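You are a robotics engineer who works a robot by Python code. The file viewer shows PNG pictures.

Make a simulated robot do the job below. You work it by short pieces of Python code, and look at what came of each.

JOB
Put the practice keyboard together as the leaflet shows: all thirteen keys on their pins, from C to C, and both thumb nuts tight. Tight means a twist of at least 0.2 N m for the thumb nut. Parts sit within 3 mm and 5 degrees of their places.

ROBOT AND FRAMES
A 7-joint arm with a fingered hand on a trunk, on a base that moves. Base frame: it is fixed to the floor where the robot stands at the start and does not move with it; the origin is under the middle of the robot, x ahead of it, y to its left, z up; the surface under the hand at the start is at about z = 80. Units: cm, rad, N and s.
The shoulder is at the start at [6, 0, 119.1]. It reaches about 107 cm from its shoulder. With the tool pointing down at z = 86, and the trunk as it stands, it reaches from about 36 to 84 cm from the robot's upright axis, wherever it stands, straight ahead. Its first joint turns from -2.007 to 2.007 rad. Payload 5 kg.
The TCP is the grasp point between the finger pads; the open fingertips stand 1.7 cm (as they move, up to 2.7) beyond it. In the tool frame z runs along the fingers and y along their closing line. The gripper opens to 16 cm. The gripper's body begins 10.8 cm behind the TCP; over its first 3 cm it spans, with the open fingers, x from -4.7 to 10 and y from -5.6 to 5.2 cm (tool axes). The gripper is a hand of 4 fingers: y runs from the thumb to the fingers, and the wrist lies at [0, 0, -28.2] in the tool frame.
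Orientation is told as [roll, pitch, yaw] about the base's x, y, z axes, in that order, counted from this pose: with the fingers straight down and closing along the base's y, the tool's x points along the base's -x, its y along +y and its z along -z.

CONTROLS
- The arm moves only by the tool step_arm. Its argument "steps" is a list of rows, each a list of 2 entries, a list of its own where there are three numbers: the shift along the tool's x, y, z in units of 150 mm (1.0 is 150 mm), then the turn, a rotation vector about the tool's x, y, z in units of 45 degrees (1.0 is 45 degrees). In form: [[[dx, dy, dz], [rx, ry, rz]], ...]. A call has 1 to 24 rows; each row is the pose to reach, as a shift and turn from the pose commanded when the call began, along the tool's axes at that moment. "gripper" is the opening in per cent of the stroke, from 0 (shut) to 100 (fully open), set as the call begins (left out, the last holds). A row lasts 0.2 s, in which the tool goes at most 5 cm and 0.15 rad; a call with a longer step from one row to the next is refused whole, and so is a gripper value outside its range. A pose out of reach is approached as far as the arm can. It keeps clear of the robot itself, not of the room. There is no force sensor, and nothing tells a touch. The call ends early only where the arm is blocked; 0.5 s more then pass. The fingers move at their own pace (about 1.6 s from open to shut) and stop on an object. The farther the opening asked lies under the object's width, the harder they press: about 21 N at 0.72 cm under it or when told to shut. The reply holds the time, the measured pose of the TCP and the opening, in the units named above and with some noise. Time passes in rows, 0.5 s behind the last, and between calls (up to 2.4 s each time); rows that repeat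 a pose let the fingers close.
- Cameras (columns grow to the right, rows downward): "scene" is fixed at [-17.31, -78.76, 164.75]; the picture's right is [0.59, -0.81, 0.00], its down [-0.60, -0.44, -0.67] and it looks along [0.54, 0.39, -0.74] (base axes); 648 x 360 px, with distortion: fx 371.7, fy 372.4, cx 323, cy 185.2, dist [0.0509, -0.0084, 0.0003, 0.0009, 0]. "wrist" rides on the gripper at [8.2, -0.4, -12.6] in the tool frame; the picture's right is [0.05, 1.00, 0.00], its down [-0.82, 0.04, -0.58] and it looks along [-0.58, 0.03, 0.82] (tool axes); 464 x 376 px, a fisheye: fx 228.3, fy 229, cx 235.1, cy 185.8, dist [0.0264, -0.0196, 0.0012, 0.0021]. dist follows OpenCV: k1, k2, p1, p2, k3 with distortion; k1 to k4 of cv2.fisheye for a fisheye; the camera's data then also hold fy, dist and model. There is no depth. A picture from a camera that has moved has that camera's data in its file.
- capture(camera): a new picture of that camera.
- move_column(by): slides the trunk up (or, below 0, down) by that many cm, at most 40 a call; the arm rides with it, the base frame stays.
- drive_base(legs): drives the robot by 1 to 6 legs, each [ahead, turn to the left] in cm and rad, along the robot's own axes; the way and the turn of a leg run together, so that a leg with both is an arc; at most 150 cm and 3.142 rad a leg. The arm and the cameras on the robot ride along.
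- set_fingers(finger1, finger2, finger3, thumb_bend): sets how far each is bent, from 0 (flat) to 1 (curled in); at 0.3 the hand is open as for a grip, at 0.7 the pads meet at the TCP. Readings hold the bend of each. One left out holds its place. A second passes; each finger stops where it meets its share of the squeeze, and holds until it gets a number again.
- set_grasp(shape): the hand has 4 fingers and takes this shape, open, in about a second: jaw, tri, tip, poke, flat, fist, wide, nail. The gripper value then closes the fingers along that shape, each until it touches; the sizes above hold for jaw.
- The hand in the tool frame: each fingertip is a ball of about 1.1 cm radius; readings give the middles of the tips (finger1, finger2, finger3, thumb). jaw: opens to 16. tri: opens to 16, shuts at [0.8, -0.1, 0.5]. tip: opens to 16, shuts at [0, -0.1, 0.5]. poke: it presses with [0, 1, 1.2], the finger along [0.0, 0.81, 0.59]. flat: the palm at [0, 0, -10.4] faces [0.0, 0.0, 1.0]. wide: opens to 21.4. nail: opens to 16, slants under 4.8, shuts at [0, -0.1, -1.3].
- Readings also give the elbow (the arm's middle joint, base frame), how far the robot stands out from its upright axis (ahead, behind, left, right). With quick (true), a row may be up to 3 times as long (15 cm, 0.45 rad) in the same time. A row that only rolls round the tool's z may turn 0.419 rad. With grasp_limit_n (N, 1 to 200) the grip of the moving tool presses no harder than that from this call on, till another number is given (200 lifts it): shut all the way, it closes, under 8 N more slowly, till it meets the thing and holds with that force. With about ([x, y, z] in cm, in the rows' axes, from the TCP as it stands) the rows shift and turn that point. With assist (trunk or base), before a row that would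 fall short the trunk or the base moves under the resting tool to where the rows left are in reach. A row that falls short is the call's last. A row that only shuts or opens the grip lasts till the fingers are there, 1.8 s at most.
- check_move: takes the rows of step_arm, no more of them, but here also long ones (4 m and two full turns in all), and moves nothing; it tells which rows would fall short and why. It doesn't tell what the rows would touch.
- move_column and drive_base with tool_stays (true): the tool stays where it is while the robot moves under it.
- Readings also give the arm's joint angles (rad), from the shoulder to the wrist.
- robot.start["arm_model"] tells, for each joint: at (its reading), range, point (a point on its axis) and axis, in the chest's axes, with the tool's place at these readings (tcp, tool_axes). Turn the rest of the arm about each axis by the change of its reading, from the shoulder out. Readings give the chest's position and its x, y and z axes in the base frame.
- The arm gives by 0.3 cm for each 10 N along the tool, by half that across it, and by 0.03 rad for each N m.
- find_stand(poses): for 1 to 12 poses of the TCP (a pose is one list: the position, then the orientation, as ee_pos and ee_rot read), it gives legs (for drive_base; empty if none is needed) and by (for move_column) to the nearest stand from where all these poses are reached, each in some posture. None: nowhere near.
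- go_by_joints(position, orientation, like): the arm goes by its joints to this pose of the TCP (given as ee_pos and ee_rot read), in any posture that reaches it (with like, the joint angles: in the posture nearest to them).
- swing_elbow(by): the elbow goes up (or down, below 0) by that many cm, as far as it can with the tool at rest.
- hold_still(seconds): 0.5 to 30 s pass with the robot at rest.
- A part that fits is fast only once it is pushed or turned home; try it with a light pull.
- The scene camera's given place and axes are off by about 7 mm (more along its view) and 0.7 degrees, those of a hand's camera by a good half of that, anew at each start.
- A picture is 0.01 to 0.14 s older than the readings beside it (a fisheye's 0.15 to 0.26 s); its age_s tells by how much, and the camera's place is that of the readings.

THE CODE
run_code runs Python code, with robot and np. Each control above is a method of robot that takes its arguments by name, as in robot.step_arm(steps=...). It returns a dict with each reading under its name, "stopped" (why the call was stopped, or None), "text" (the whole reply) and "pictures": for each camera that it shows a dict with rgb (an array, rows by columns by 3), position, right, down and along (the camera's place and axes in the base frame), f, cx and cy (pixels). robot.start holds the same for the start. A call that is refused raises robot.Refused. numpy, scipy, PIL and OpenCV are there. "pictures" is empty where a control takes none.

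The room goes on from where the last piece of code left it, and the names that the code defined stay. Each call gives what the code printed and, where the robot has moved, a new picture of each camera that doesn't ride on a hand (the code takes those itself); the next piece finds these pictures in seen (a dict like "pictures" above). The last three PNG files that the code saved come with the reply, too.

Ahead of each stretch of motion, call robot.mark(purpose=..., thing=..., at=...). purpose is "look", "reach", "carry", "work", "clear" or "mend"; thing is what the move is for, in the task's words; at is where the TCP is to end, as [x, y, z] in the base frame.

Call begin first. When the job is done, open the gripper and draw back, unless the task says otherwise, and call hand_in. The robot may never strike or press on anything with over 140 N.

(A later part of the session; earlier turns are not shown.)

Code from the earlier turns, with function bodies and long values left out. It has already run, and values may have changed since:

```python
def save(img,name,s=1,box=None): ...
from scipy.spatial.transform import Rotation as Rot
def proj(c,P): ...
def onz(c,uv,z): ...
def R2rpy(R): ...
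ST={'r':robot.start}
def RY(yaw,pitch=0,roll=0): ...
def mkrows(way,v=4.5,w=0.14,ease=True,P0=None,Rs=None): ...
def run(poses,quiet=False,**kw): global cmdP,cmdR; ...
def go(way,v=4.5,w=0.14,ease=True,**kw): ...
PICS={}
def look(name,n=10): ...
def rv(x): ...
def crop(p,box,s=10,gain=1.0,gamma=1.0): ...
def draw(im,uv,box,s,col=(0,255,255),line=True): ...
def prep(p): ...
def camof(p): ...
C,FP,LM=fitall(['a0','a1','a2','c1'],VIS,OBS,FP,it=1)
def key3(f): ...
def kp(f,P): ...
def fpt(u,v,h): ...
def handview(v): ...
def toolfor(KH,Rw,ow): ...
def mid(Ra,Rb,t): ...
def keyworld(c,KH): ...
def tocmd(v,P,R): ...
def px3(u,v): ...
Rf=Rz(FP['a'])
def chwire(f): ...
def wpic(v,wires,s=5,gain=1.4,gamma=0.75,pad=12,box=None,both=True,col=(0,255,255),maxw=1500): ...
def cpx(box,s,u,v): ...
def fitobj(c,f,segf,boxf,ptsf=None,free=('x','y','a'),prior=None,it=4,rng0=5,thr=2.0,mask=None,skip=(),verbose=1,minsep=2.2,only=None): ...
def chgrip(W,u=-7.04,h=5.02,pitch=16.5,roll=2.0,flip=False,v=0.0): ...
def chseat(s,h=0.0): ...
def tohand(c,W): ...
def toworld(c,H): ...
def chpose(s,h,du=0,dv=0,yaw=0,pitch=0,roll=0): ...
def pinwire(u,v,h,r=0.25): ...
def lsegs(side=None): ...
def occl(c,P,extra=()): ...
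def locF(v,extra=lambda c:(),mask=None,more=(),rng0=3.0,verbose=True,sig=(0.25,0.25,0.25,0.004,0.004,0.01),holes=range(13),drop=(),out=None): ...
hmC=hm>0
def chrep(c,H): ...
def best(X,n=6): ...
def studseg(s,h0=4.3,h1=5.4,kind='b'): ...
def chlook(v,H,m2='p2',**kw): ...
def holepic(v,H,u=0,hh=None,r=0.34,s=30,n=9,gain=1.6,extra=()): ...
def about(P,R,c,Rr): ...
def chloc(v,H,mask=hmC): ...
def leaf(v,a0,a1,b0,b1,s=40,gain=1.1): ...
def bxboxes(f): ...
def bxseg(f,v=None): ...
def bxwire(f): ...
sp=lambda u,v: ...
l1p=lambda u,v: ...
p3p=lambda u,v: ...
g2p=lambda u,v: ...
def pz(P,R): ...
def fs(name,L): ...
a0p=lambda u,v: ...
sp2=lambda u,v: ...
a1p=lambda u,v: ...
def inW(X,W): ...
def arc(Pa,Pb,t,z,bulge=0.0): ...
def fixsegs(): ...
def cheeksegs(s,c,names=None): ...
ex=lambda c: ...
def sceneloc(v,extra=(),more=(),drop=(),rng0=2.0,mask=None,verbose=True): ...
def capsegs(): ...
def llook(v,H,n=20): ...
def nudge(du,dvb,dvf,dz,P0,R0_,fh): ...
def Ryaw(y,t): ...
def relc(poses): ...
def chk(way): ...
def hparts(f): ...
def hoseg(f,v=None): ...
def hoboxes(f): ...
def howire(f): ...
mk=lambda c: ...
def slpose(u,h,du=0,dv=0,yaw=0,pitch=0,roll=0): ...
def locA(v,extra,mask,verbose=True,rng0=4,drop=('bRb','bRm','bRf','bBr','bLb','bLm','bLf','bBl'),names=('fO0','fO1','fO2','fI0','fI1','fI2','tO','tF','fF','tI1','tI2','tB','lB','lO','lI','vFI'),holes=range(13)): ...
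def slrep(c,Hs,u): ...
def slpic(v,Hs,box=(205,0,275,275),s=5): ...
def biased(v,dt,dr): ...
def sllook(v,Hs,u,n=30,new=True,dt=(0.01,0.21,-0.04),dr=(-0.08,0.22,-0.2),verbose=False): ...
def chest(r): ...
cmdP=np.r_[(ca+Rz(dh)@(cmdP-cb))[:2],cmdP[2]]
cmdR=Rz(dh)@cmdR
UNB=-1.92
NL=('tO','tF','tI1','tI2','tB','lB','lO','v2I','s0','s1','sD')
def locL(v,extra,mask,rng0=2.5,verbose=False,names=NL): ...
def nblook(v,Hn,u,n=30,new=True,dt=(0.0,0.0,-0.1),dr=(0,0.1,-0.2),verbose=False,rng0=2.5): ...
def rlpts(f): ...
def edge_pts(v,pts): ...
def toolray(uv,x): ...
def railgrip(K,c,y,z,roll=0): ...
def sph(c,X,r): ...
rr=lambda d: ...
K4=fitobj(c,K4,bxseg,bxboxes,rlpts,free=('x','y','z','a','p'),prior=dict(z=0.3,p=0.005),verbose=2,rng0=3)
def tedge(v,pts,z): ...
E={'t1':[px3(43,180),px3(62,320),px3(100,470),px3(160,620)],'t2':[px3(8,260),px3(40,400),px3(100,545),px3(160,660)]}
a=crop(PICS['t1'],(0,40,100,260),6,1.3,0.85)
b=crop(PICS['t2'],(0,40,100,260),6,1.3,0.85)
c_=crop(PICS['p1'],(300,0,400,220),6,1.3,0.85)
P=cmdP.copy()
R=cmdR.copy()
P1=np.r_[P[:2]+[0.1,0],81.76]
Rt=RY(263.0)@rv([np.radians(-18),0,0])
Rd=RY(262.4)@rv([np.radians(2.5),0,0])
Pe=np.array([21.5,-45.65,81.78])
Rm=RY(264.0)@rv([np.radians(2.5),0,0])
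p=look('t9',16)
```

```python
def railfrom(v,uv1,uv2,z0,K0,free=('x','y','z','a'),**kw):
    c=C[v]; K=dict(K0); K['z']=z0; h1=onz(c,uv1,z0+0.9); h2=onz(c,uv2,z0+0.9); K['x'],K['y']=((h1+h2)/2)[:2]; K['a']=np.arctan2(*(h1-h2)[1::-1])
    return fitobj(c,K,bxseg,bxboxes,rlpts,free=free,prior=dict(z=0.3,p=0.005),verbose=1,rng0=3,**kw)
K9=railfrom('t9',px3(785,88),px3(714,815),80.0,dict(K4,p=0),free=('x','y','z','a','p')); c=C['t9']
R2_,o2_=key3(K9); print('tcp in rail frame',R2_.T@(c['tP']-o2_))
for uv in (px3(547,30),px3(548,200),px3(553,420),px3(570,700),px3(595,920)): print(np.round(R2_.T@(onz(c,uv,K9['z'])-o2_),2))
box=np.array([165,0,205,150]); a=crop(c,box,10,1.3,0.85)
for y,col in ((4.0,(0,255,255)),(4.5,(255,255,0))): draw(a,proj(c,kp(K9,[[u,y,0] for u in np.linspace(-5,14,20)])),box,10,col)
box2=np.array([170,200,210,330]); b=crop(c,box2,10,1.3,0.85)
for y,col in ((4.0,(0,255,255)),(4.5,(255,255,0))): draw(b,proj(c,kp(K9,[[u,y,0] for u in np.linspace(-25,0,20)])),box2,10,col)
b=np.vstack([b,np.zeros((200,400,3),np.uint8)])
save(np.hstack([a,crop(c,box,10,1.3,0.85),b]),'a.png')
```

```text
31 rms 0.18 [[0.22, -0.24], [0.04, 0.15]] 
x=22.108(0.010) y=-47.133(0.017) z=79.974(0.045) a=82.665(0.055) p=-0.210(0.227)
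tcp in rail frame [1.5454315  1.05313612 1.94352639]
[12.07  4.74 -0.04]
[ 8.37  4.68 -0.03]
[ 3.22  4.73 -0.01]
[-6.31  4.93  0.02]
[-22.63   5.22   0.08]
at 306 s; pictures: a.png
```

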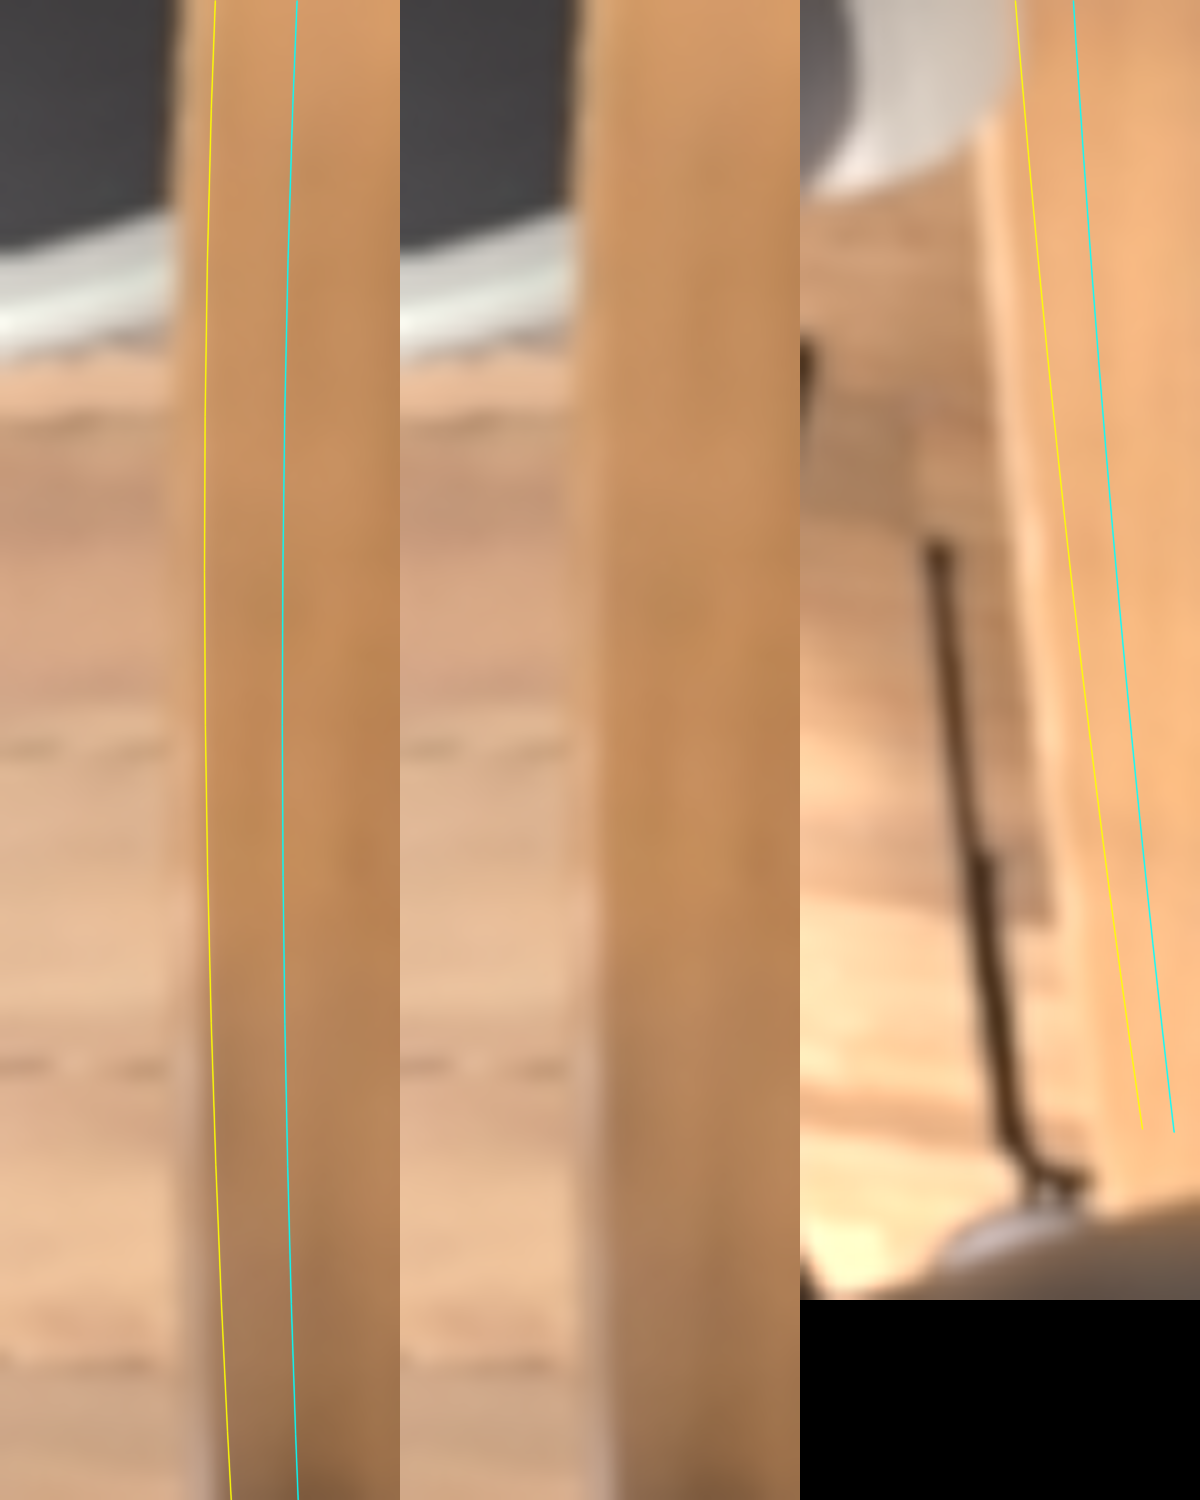

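```python
Ke=dict(K9,a=K9['a']-np.radians(0.8),p=0); Re_,oe_=key3(Ke)
def fpose(yf,hf,roll,fy):
    Rw=RY(np.degrees(Ke['a'])+180)@rv([np.radians(roll),0,0])
    return tocmd('t9',oe_+Re_@np.array([1.5,yf,hf])-Rw@np.array([0,fy,0.65]),Rw)
# closed: finger centre 1.8 behind the rail's middle (4.2)
Pf,Rf_=fpose(4.2-1.8,1.25,-23,1.9)
steps=[fpose(-0.6,1.2,2.5,2.6),fpose(0.6,1.22,2.0,2.35),fpose(1.5,1.25,-4,2.35),fpose(1.85,1.33,-11,2.35),fpose(1.95,1.4,-18,2.35),(Pf,Rf_)]
for P_,R_ in steps:
    Rw=R_@PICS['t9']['cR'].T@C['t9']['tR']; Pw=P_-PICS['t9']['cP']+C['t9']['tP']
    print(np.round(Re_.T@(Pw+Rw@[0,2.35,0.65]-oe_),2),np.round(Re_.T@(Pw+Rw@[0,-2.45,0.42]-oe_),2))
if chk(steps):
    robot.mark(purpose='mend',thing='rail',at=[float(x) for x in Pf])
    run(steps,gripper=15.5)
    p=look('t10',16); prep(p); C['t10']=camof(p); print(p['tips']); save(p['rgb'],'a.png',3)
```

```text
[ 1.5  -0.35  1.21] [1.5  4.44 1.65]
[1.5  0.6  1.22] [1.5  5.39 1.62]
[1.5  1.5  1.25] [1.5  6.3  1.14]
[1.5  1.85 1.33] [1.5  6.61 0.64]
[1.5  1.95 1.4 ] [1.5  6.59 0.14]
[1.5  1.99 1.43] [ 1.5   6.49 -0.24]
every row is in reach
fingertips at the last pose, as now bent (base frame): [[21.2, -42.4, 81.6], [20.8, -45.3, 81.6], [20.4, -48.3, 81.7], [15.3, -44.5, 79.5]]
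t 308.2 pos [18.04, -44.85, 81.08] rot [ 2.263e+01 -6.000e-02 -9.809e+01] open 2.54 stop None | err [-0.16  0.35  0.14] [0.26 0.24 0.39] q [1.426, 0.789, 0.312, 2.227, 0.962, 0.234, -2.534]
[[ 2.95  2.33  0.6 ]
 [ 0.05  2.26  0.58]
 [-2.94  2.33  0.52]
 [ 0.02 -2.49  0.37]]
at 308 s; pictures: scene, a.png
```

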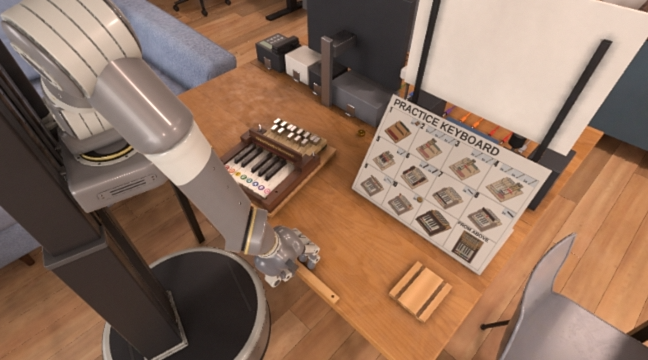

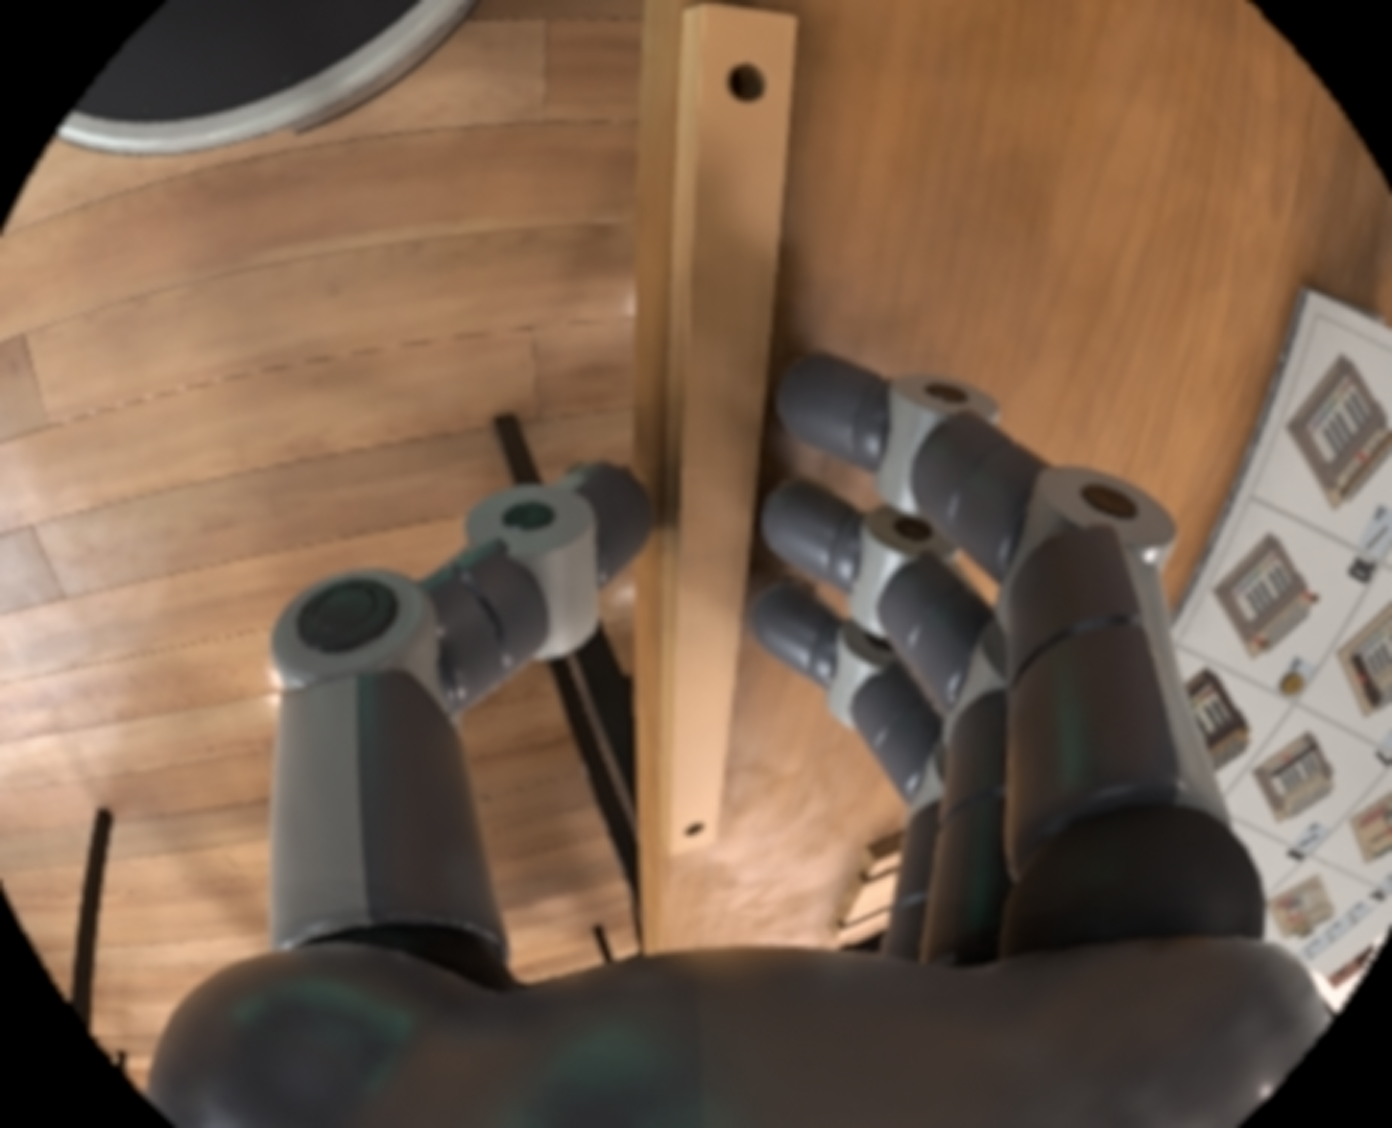

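```python
c=C['t10']
K10=railfrom('t10',px3(746,82),px3(694,829),79.97,dict(K4,p=0),free=('x','y','z','a','p'))
R2_,o2_=key3(K10); print('tcp in rail frame',R2_.T@(c['tP']-o2_))
for nm,q in (('finger',[0,2.42,0.65]),('thumb',[0,-2.36,0.42]),('finger closed',[0,1.9,0.65]),('thumb closed',[0,-1.95,0.42])): print(nm,np.round(R2_.T@(c['tP']+c['tR']@q-o2_),2))
Ln=[kp(K10,[[u,y,z] for u in np.linspace(-12,13,20)]) for y,z in ((0.91,-2.0),)]
save(wpic('t10',bxwire(K10)+Ln,6,box=(190,0,290,295)),'a.png')
```

```text
62 rms 0.28 [[0.48, -0.17], [0.09, 0.02]] 
x=18.246(0.018) y=-46.517(0.016) z=80.005(0.037) a=82.073(0.104) p=-0.037(0.196)
tcp in rail frame [1.57439344 0.44928991 1.06104517]
finger [ 1.57 -2.03  1.39]
thumb [ 1.58  2.47 -0.23]
finger closed [ 1.57 -1.55  1.19]
thumb closed [ 1.58  2.09 -0.08]
at 308 s; pictures: a.png
```

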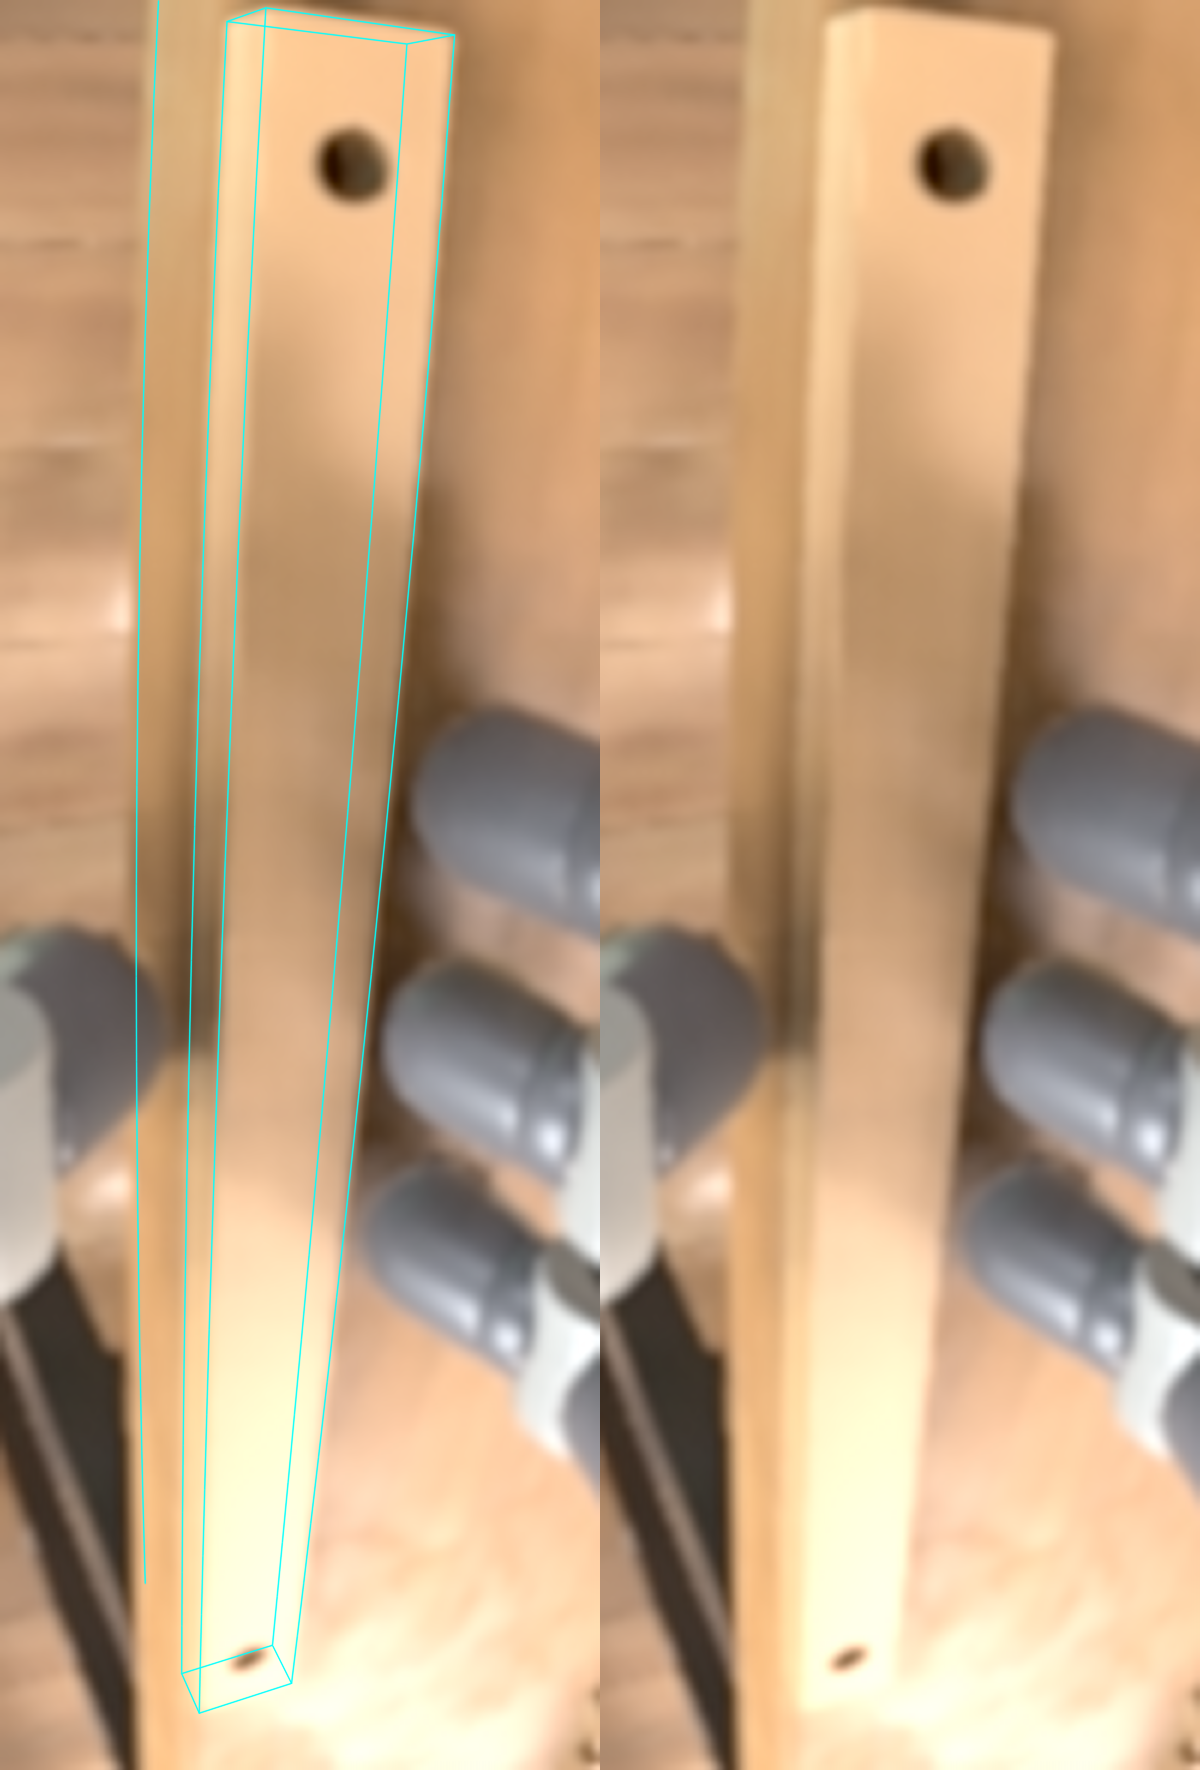

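```python
P=cmdP.copy(); R=cmdR.copy(); d=R2_[:,1]*0.12+[0,0,-0.03]
run([(P+d,R)]*4,gripper=0); print(ST['r']['fingertips'])
p=look('t11',12); prep(p); hv=handview('t11')
Hr=tohand(C['t10'],K10); print({k:np.round(np.degrees(a) if k in 'apr' else a,2) for k,a in Hr.items()})
save(wpic(hv,bxwire(Hr),6,box=(190,0,290,295)),'a.png')
```

```text
t 309.4 pos [17.76, -44.97, 81.16] rot [ 2.275e+01 -6.000e-02 -9.809e+01] open 1.52 stop None | err [-0.32  0.22  0.25] [0.24 0.13 0.39] q [1.433, 0.791, 0.314, 2.227, 0.958, 0.236, -2.539]
[[2.97, 1.67, 0.56], [0.01, 1.68, 0.57], [-2.98, 1.62, 0.65], [0.05, -1.94, 0.35]]
{'x': np.float64(-1.57), 'y': np.float64(-0.01), 'z': np.float64(-1.16), 'a': np.float64(0.11), 'L': np.float64(24.48), 't': np.float64(1.81), 'H': np.float64(0.91), 'p': np.float64(-0.15), 'r': np.float64(22.63)}
at 309 s; pictures: scene, a.png
```

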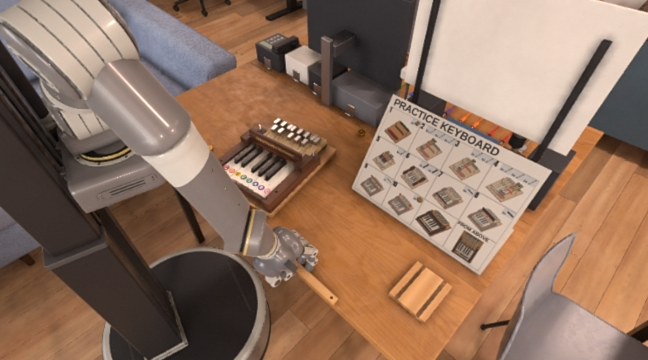

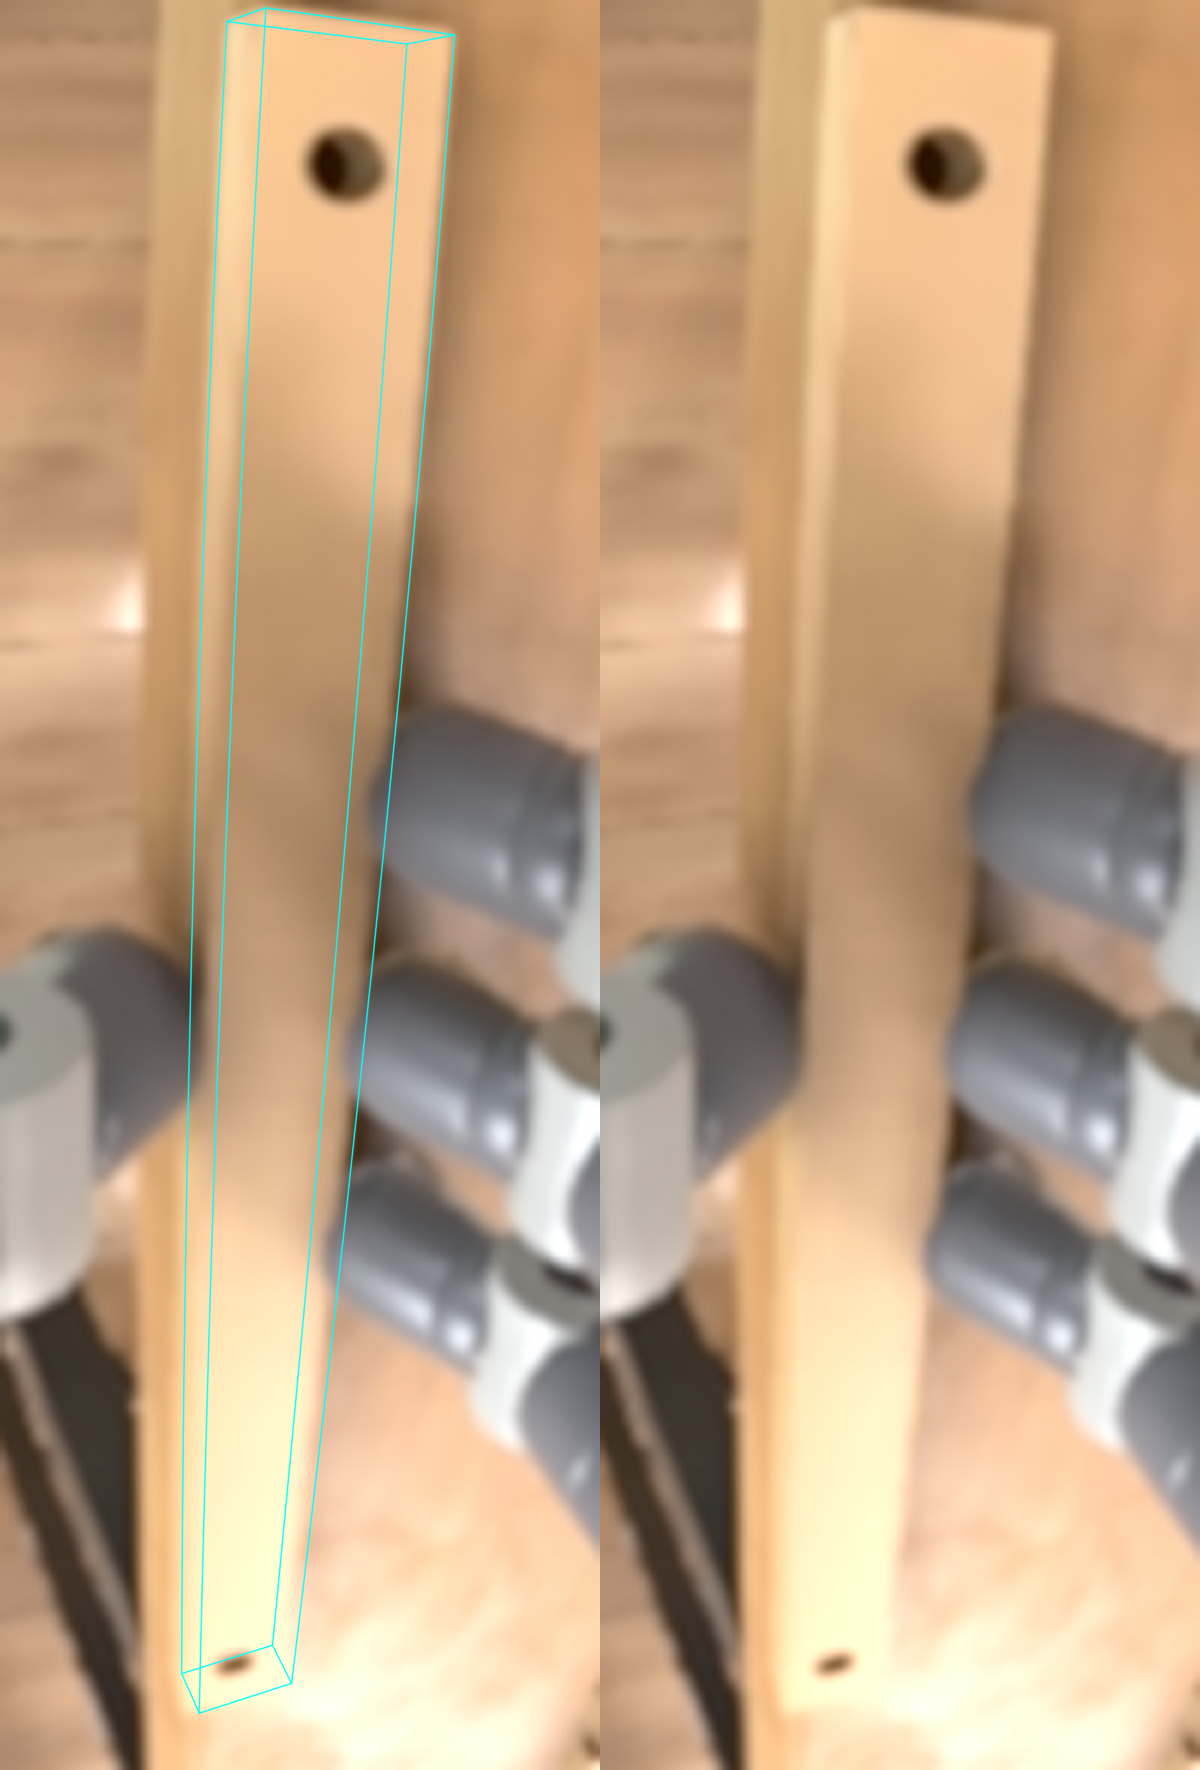

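```python
robot.mark(purpose='carry',thing='rail',at=[48.8,-15.2,88.2])
P=cmdP.copy(); R=cmdR.copy(); rr=lambda d:R@rv([np.radians(d),0,0]); e=-R2_[:,1]
run([(P+[0,0,0.5],rr(1)),(P+[0,0,1.3],rr(6)),(P+e*0.6+[0,0,2.0],rr(12)),(P+e*2.2+[0,0,2.4],rr(17)),(P+e*3.5+[0,0,2.6],rr(19.5))]); print(ST['r']['fingertips'])
p=look('t12',20); prep(p); hv=handview('t12')
Hr=dict(Hr,r=0.08,y=0.0,z=-1.15)
Hr=fitobj(C[hv],Hr,bxseg,bxboxes,rlpts,free=('x','y','z','a','p','r'),prior=dict(z=0.2,r=0.1,p=0.02),verbose=2,rng0=4)
save(wpic(hv,bxwire(Hr),6,box=(190,0,290,295)),'a.png')
```

```text
t 311.1 pos [21.49, -45.41, 83.74] rot [  3.38  -0.34 -98.32] open 1.54 stop None | err [-0.06  0.26  0.23] [-0.06  0.04  0.17] q [0.627, 0.686, -0.241, 2.143, 0.51, 0.41, -1.756]
[[3.04, 1.62, 0.59], [0.02, 1.59, 0.61], [-2.95, 1.65, 0.6], [-0.02, -1.98, 0.42]]
56 rms 0.49 [[-0.1, -0.16], [-0.1, 0.02]] tL0 1.0(2) bL0 -0.4(3) tL1 0.9(5) bL1 -0.1(5) tL2 0.0(4) bL2 -0.2(4) tL3 -0.6(5) bL3 0.2(5) vLP 0.1(1) tR0 0.1(5) tR1 -0.1(4) tR2 0.4(3) tR3 0.2(5) eP -0.3(2) eM 0.1(3)
x=-1.557(0.019) y=0.084(0.013) z=-1.114(0.053) a=-0.383(0.054) p=0.115(0.312) r=14.944(1.119)
at 311 s; pictures: scene, a.png
```

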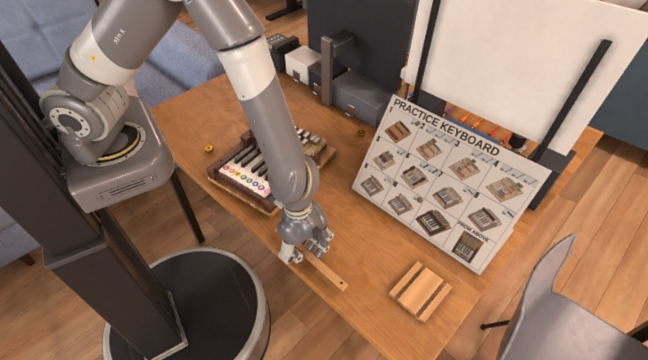

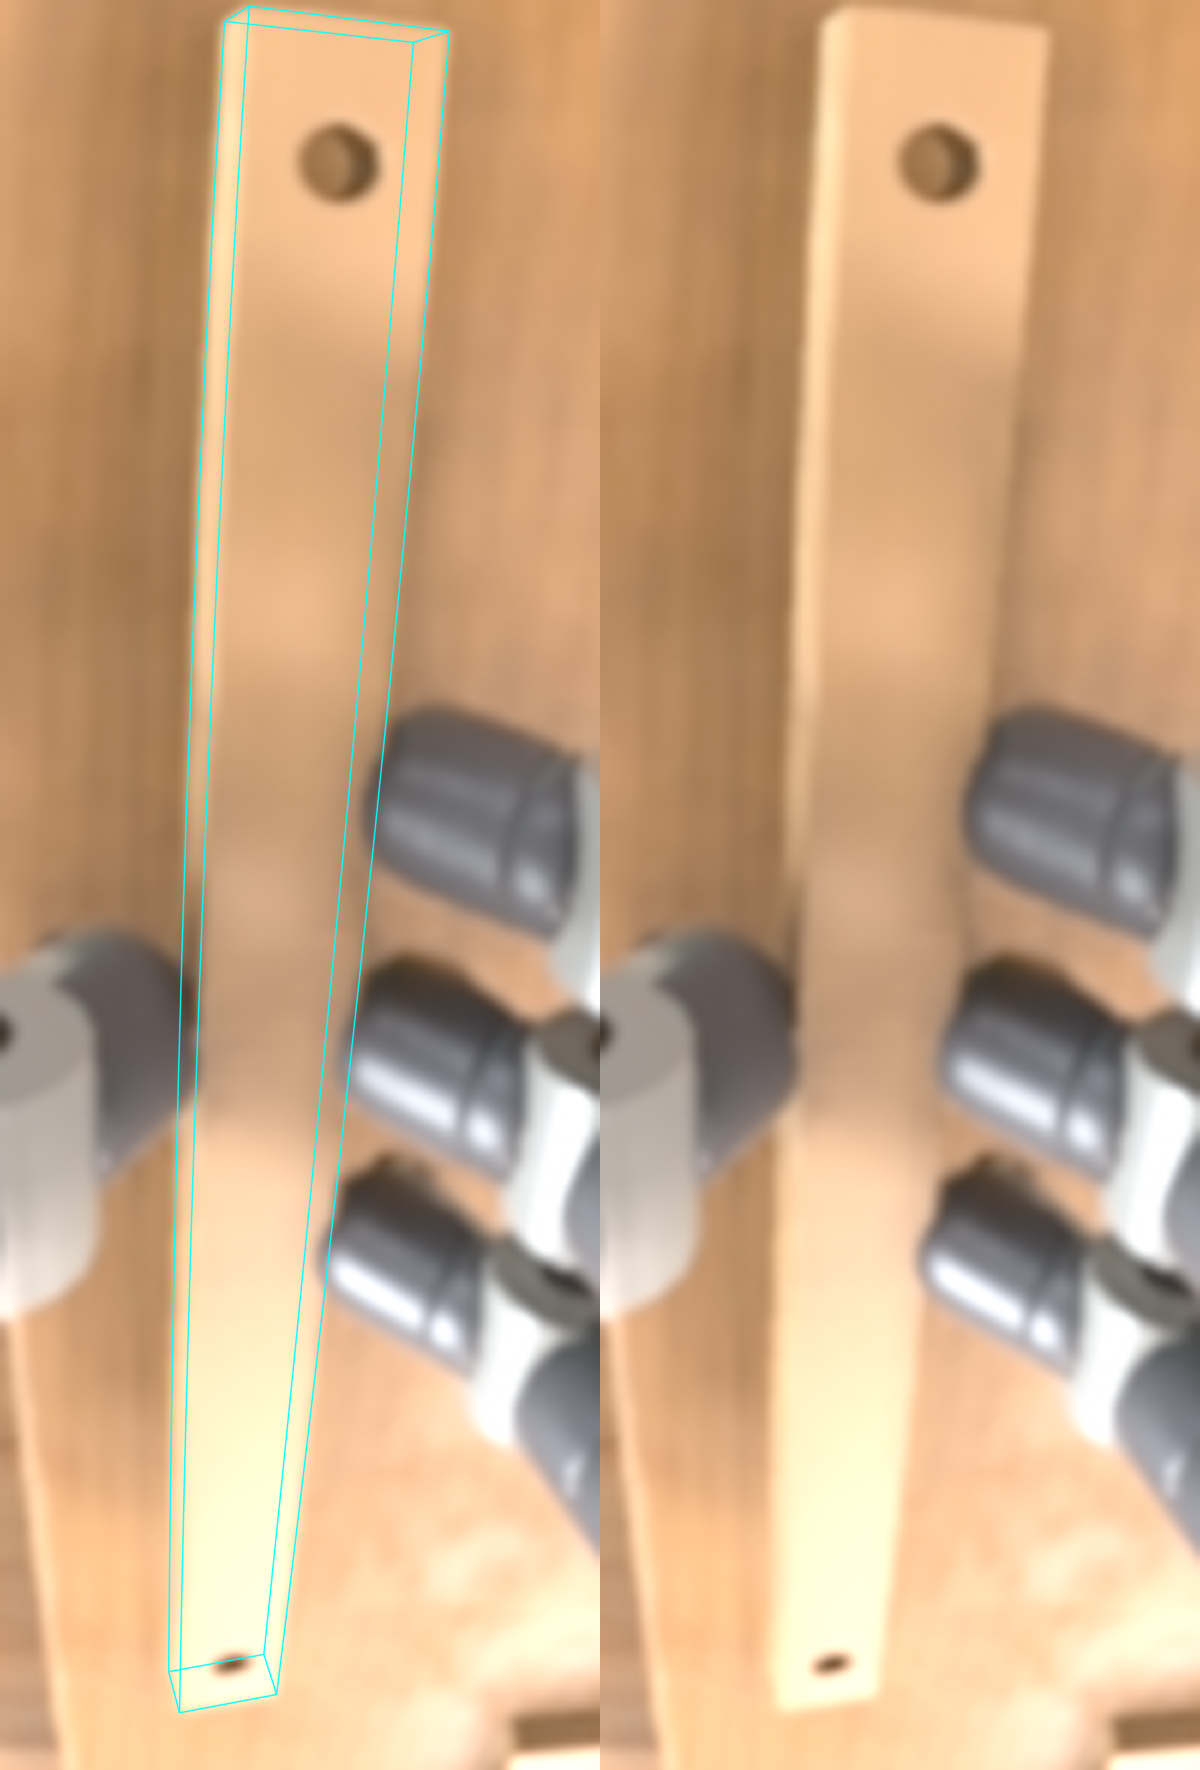

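```python
Hr['r']=np.radians(13.5)
Hr=fitobj(C[hv],Hr,bxseg,bxboxes,rlpts,free=('x','y','z','a','p'),prior=dict(z=0.2,p=0.02),verbose=1,rng0=2,minsep=4)
def rlpose(hb,tilt=11,du=0,dv=0,yaw=0,pitch=0): return slpose(FP['us'],hb,du,dv,yaw,pitch,tilt)
Pt,Rt=toolfor(Hr,*rlpose(7.0)); Pt=Pt-np.array([-0.22,0.37,0.15]); Rt=rv(np.radians([0.25,-0.15,0.55]))@Rt
print(Pt,np.degrees(R2rpy(Rt)))
P=cmdP.copy(); R=cmdR.copy()
way=[(np.array([24.5,-42,88.5]),mid(R,Rt,0.1)),(np.array([33,-32,93.0]),mid(R,Rt,0.45)),(np.array([43,-20.5,94.0]),mid(R,Rt,0.9)),(Pt+[-1.2,-1.2,3.6],Rt),(Pt+[0,0,1.8],Rt),(Pt,Rt)]
if chk(way):
    robot.mark(purpose='carry',thing='rail',at=[float(x) for x in Pt+[0,0,-1.9]])
    go(way,v=[3.2,3.6,3.6,2.8,1.8,1.4])
    p=look('t13',24); prep(p); save(p['rgb'],'a.png',3); print(p['tips'])
```

```text
29 rms 0.34 [[-0.2, -0.22], [-0.19, 0.04]] 
x=-1.554(0.022) y=0.070(0.010) z=-1.125(0.070) a=-0.395(0.072) p=0.170(0.411)
[ 48.81327485 -15.1324807   89.50720612] [  2.65671496   0.39947742 -88.43453351]
every row is in reach
fingertips at the last pose, as now bent (base frame): [[50.2, -11.8, 89.3], [50.3, -14.8, 89.3], [50.4, -17.8, 89.2], [46.7, -14.9, 89.3]]
t 315.0 pos [48.55, -14.87, 89.77] rot [  2.75   0.86 -88.52] open 1.53 stop None | err [-0.26  0.26  0.26] [ 0.46 -0.08 -0.09] q [-0.403, 0.534, -0.304, 2.187, 0.314, 0.504, -0.819]
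[[ 3.04  1.62  0.59]
 [ 0.02  1.59  0.61]
 [-2.95  1.65  0.6 ]
 [-0.02 -1.98  0.42]]
at 315 s; pictures: scene, a.png
```

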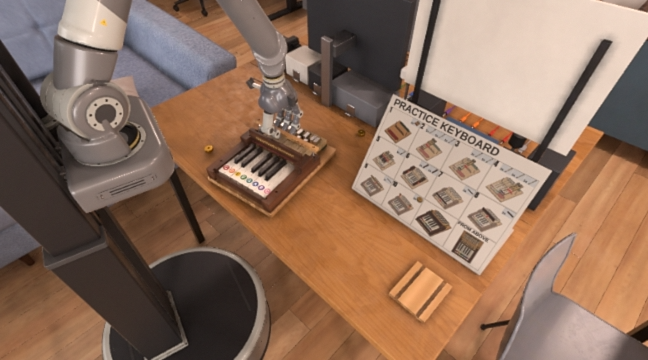

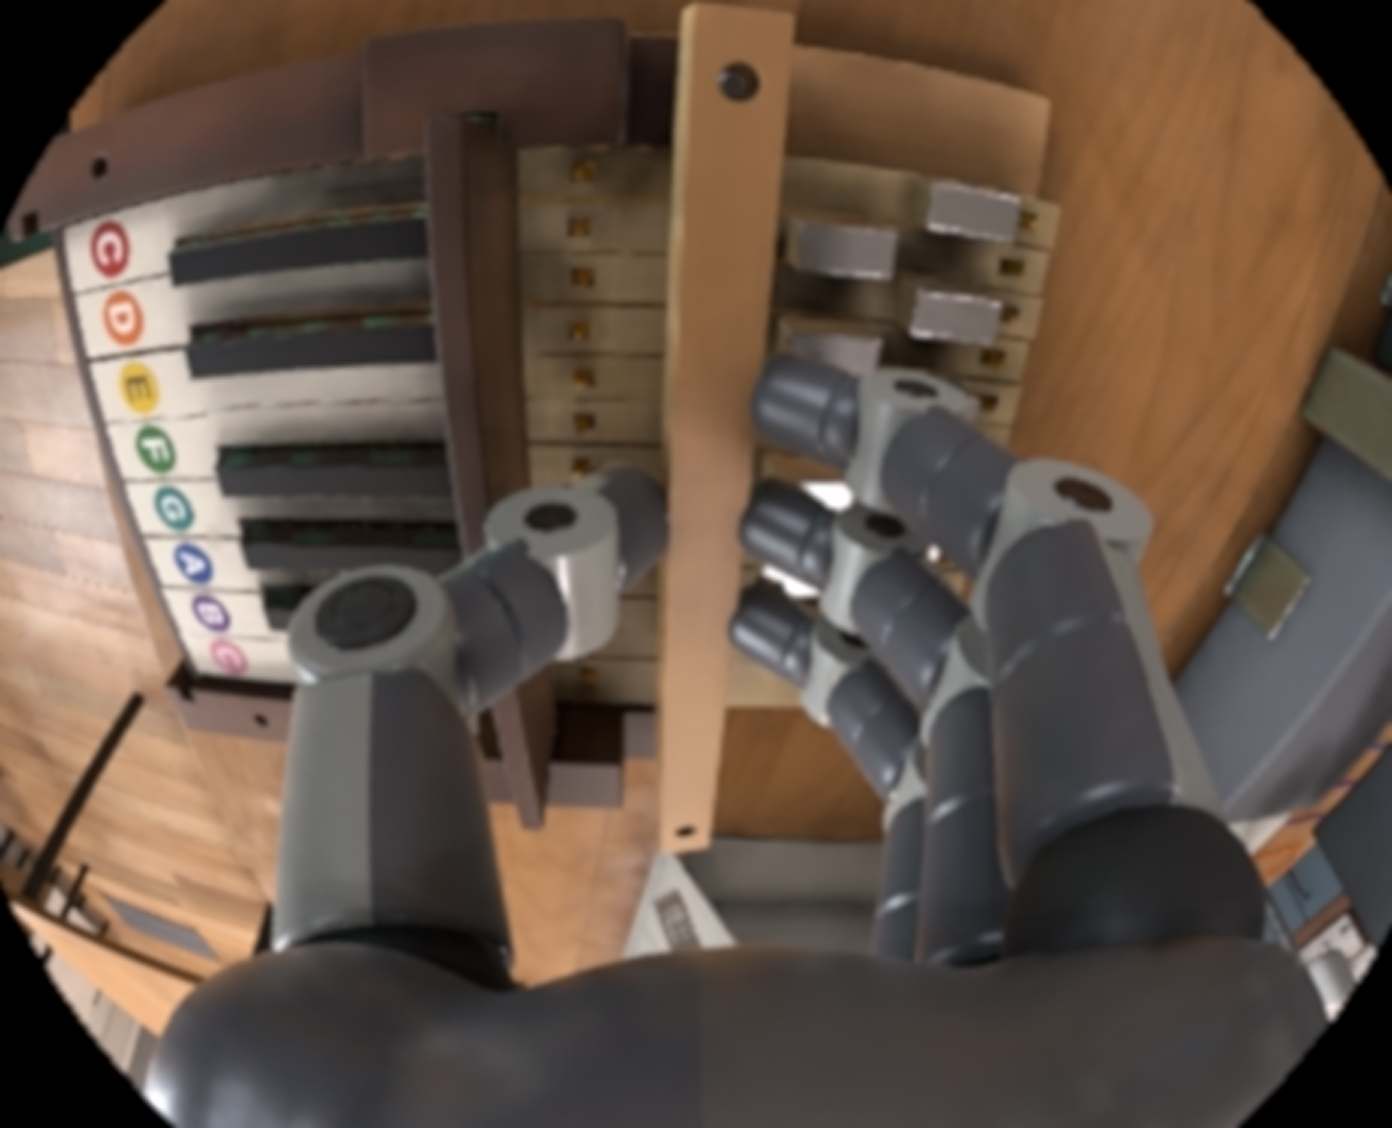

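```python
print(NL)
NBW=dict(L=20.25,t=0.7,H=4.7,a=FP['a']+np.pi/2,p=0,r=0,**dict(zip('xyz',fpt(UNB,0,3.45))))
def rlrep(c,H):
    Rw,ow=keyworld(c,H); out=[]
    for nm,e in (('left',1),('right',-1)):
        b=Rf.T@(ow+Rw@[e*10.86,0,0]-fpt(FP['us'],e*FP['vs'],0)); out.append(b); print(nm,'hole bottom',np.round(b,3))
    print('rpy',np.round(np.degrees(Rot.from_matrix(slpose(0,0)[0].T@Rw).as_rotvec()),2)); return np.array(out)
def circ(X,r,R=np.eye(3),n=33): t=np.linspace(0,2*np.pi,n); return X+np.c_[r*np.cos(t),r*np.sin(t),0*t]@R.T
def rlpic(v,H):
    c=C[v]; W=toworld(c,H); Rw,ow=key3(W); ims=[]
    for e,n,s in ((1,12,25),(-1,12,25)):
        uv=proj(c,ow+Rw@[e*10.86,0,0.9]); box=np.round(np.r_[uv-n,uv+n]).astype(int); im=crop(c,box,s,1.7,0.7); im2=im.copy()
        draw(im,proj(c,circ(ow+Rw@[e*10.86,0,W['H']],0.385,Rw)),box,s); draw(im,proj(c,circ(ow+Rw@[e*10.86,0,0],0.385,Rw)),box,s,(255,0,255)); draw(im,proj(c,circ(fpt(FP['us'],e*FP['vs'],5.65),0.29)),box,s,(255,255,0)); ims.append(np.vstack([im,im2]))
    return np.hstack(ims)
def rllook(v,H,n=30,new=True,dt=(-0.05,0.1,-0.1),dr=(0,0.1,-0.25),verbose=False,rng0=2.5):
    p=look(v,n) if new else PICS[v]; prep(p); hv=handview(v); biased(v,np.array(dt),np.array(dr))
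    H=fitobj(C[hv],H,bxseg,bxboxes,None,free=('x','y','z','a','p'),prior=dict(z=0.05,p=0.008,x=0.1),verbose=1,rng0=2.2,mask=hmC,minsep=4)
    c=locL(v,lambda c:[(toworld(c,H),bxboxes(H)),(NBW,bxboxes(NBW))],hmC,rng0=rng0,verbose=verbose); rlrep(c,H)
    save(rlpic(v,H),'b.png'); return H
Hr=rllook('t13',Hr,new=False,verbose=True)
c=C['t13']; box=np.array([100,0,300,295]); im=crop(c,box,6,1.5,0.75)
for w in bxwire(toworld(c,Hr))+bxwire(NBW): draw(im,proj(c,w),box,6)
for w in chwire(chseat(1))+chwire(chseat(-1)): draw(im,proj(c,w),box,6,(255,0,0))
save(im,'a.png')
```

```text
('tO', 'tF', 'tI1', 'tI2', 'tB', 'lB', 'lO', 'v2I', 's0', 's1', 'sD')
27 rms 0.43 [] 
x=-1.527(0.032) y=0.057(0.011) z=-1.122(0.042) a=-0.356(0.088) p=0.156(0.290)
 q0 - q1 0.22/0.00(1) q2 -0.28/0.00(1) q3 -0.79/0.00(1) q4 0.43/0.00(1) q5 0.14/0.00(1) c+1lO 0.98/0.00(1) c+1tB 0.00/0.31(4) c+1tF - c+1tO -0.33/0.02(3) c+1tI1 0.24/0.09(4) c+1tI2 - c+1v2I - c-1lO 0.24/0.00(1) c-1tB 0.27/0.70(4) c-1tF - c-1tO 0.08/0.20(7) c-1tI1 -0.47/0.51(3) c-1tI2 -0.55/0.00(1) c-1v2I 0.21/0.64(3)
t13 true-cmd [-0.472  0.318  0.056] [ 0.5   0.02 -0.36] true-read [-0.167 -0.03  -0.029] [ 0.04  0.   -0.02] sd [0.014 0.011 0.024] [0.08 0.07 0.07]
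left hole bottom [-0.276 -0.01   7.033]
right hole bottom [-1.870e-01 -6.000e-03  6.746e+00]
rpy [10.86 -0.73  0.31]
at 315 s; pictures: b.png, a.png
```

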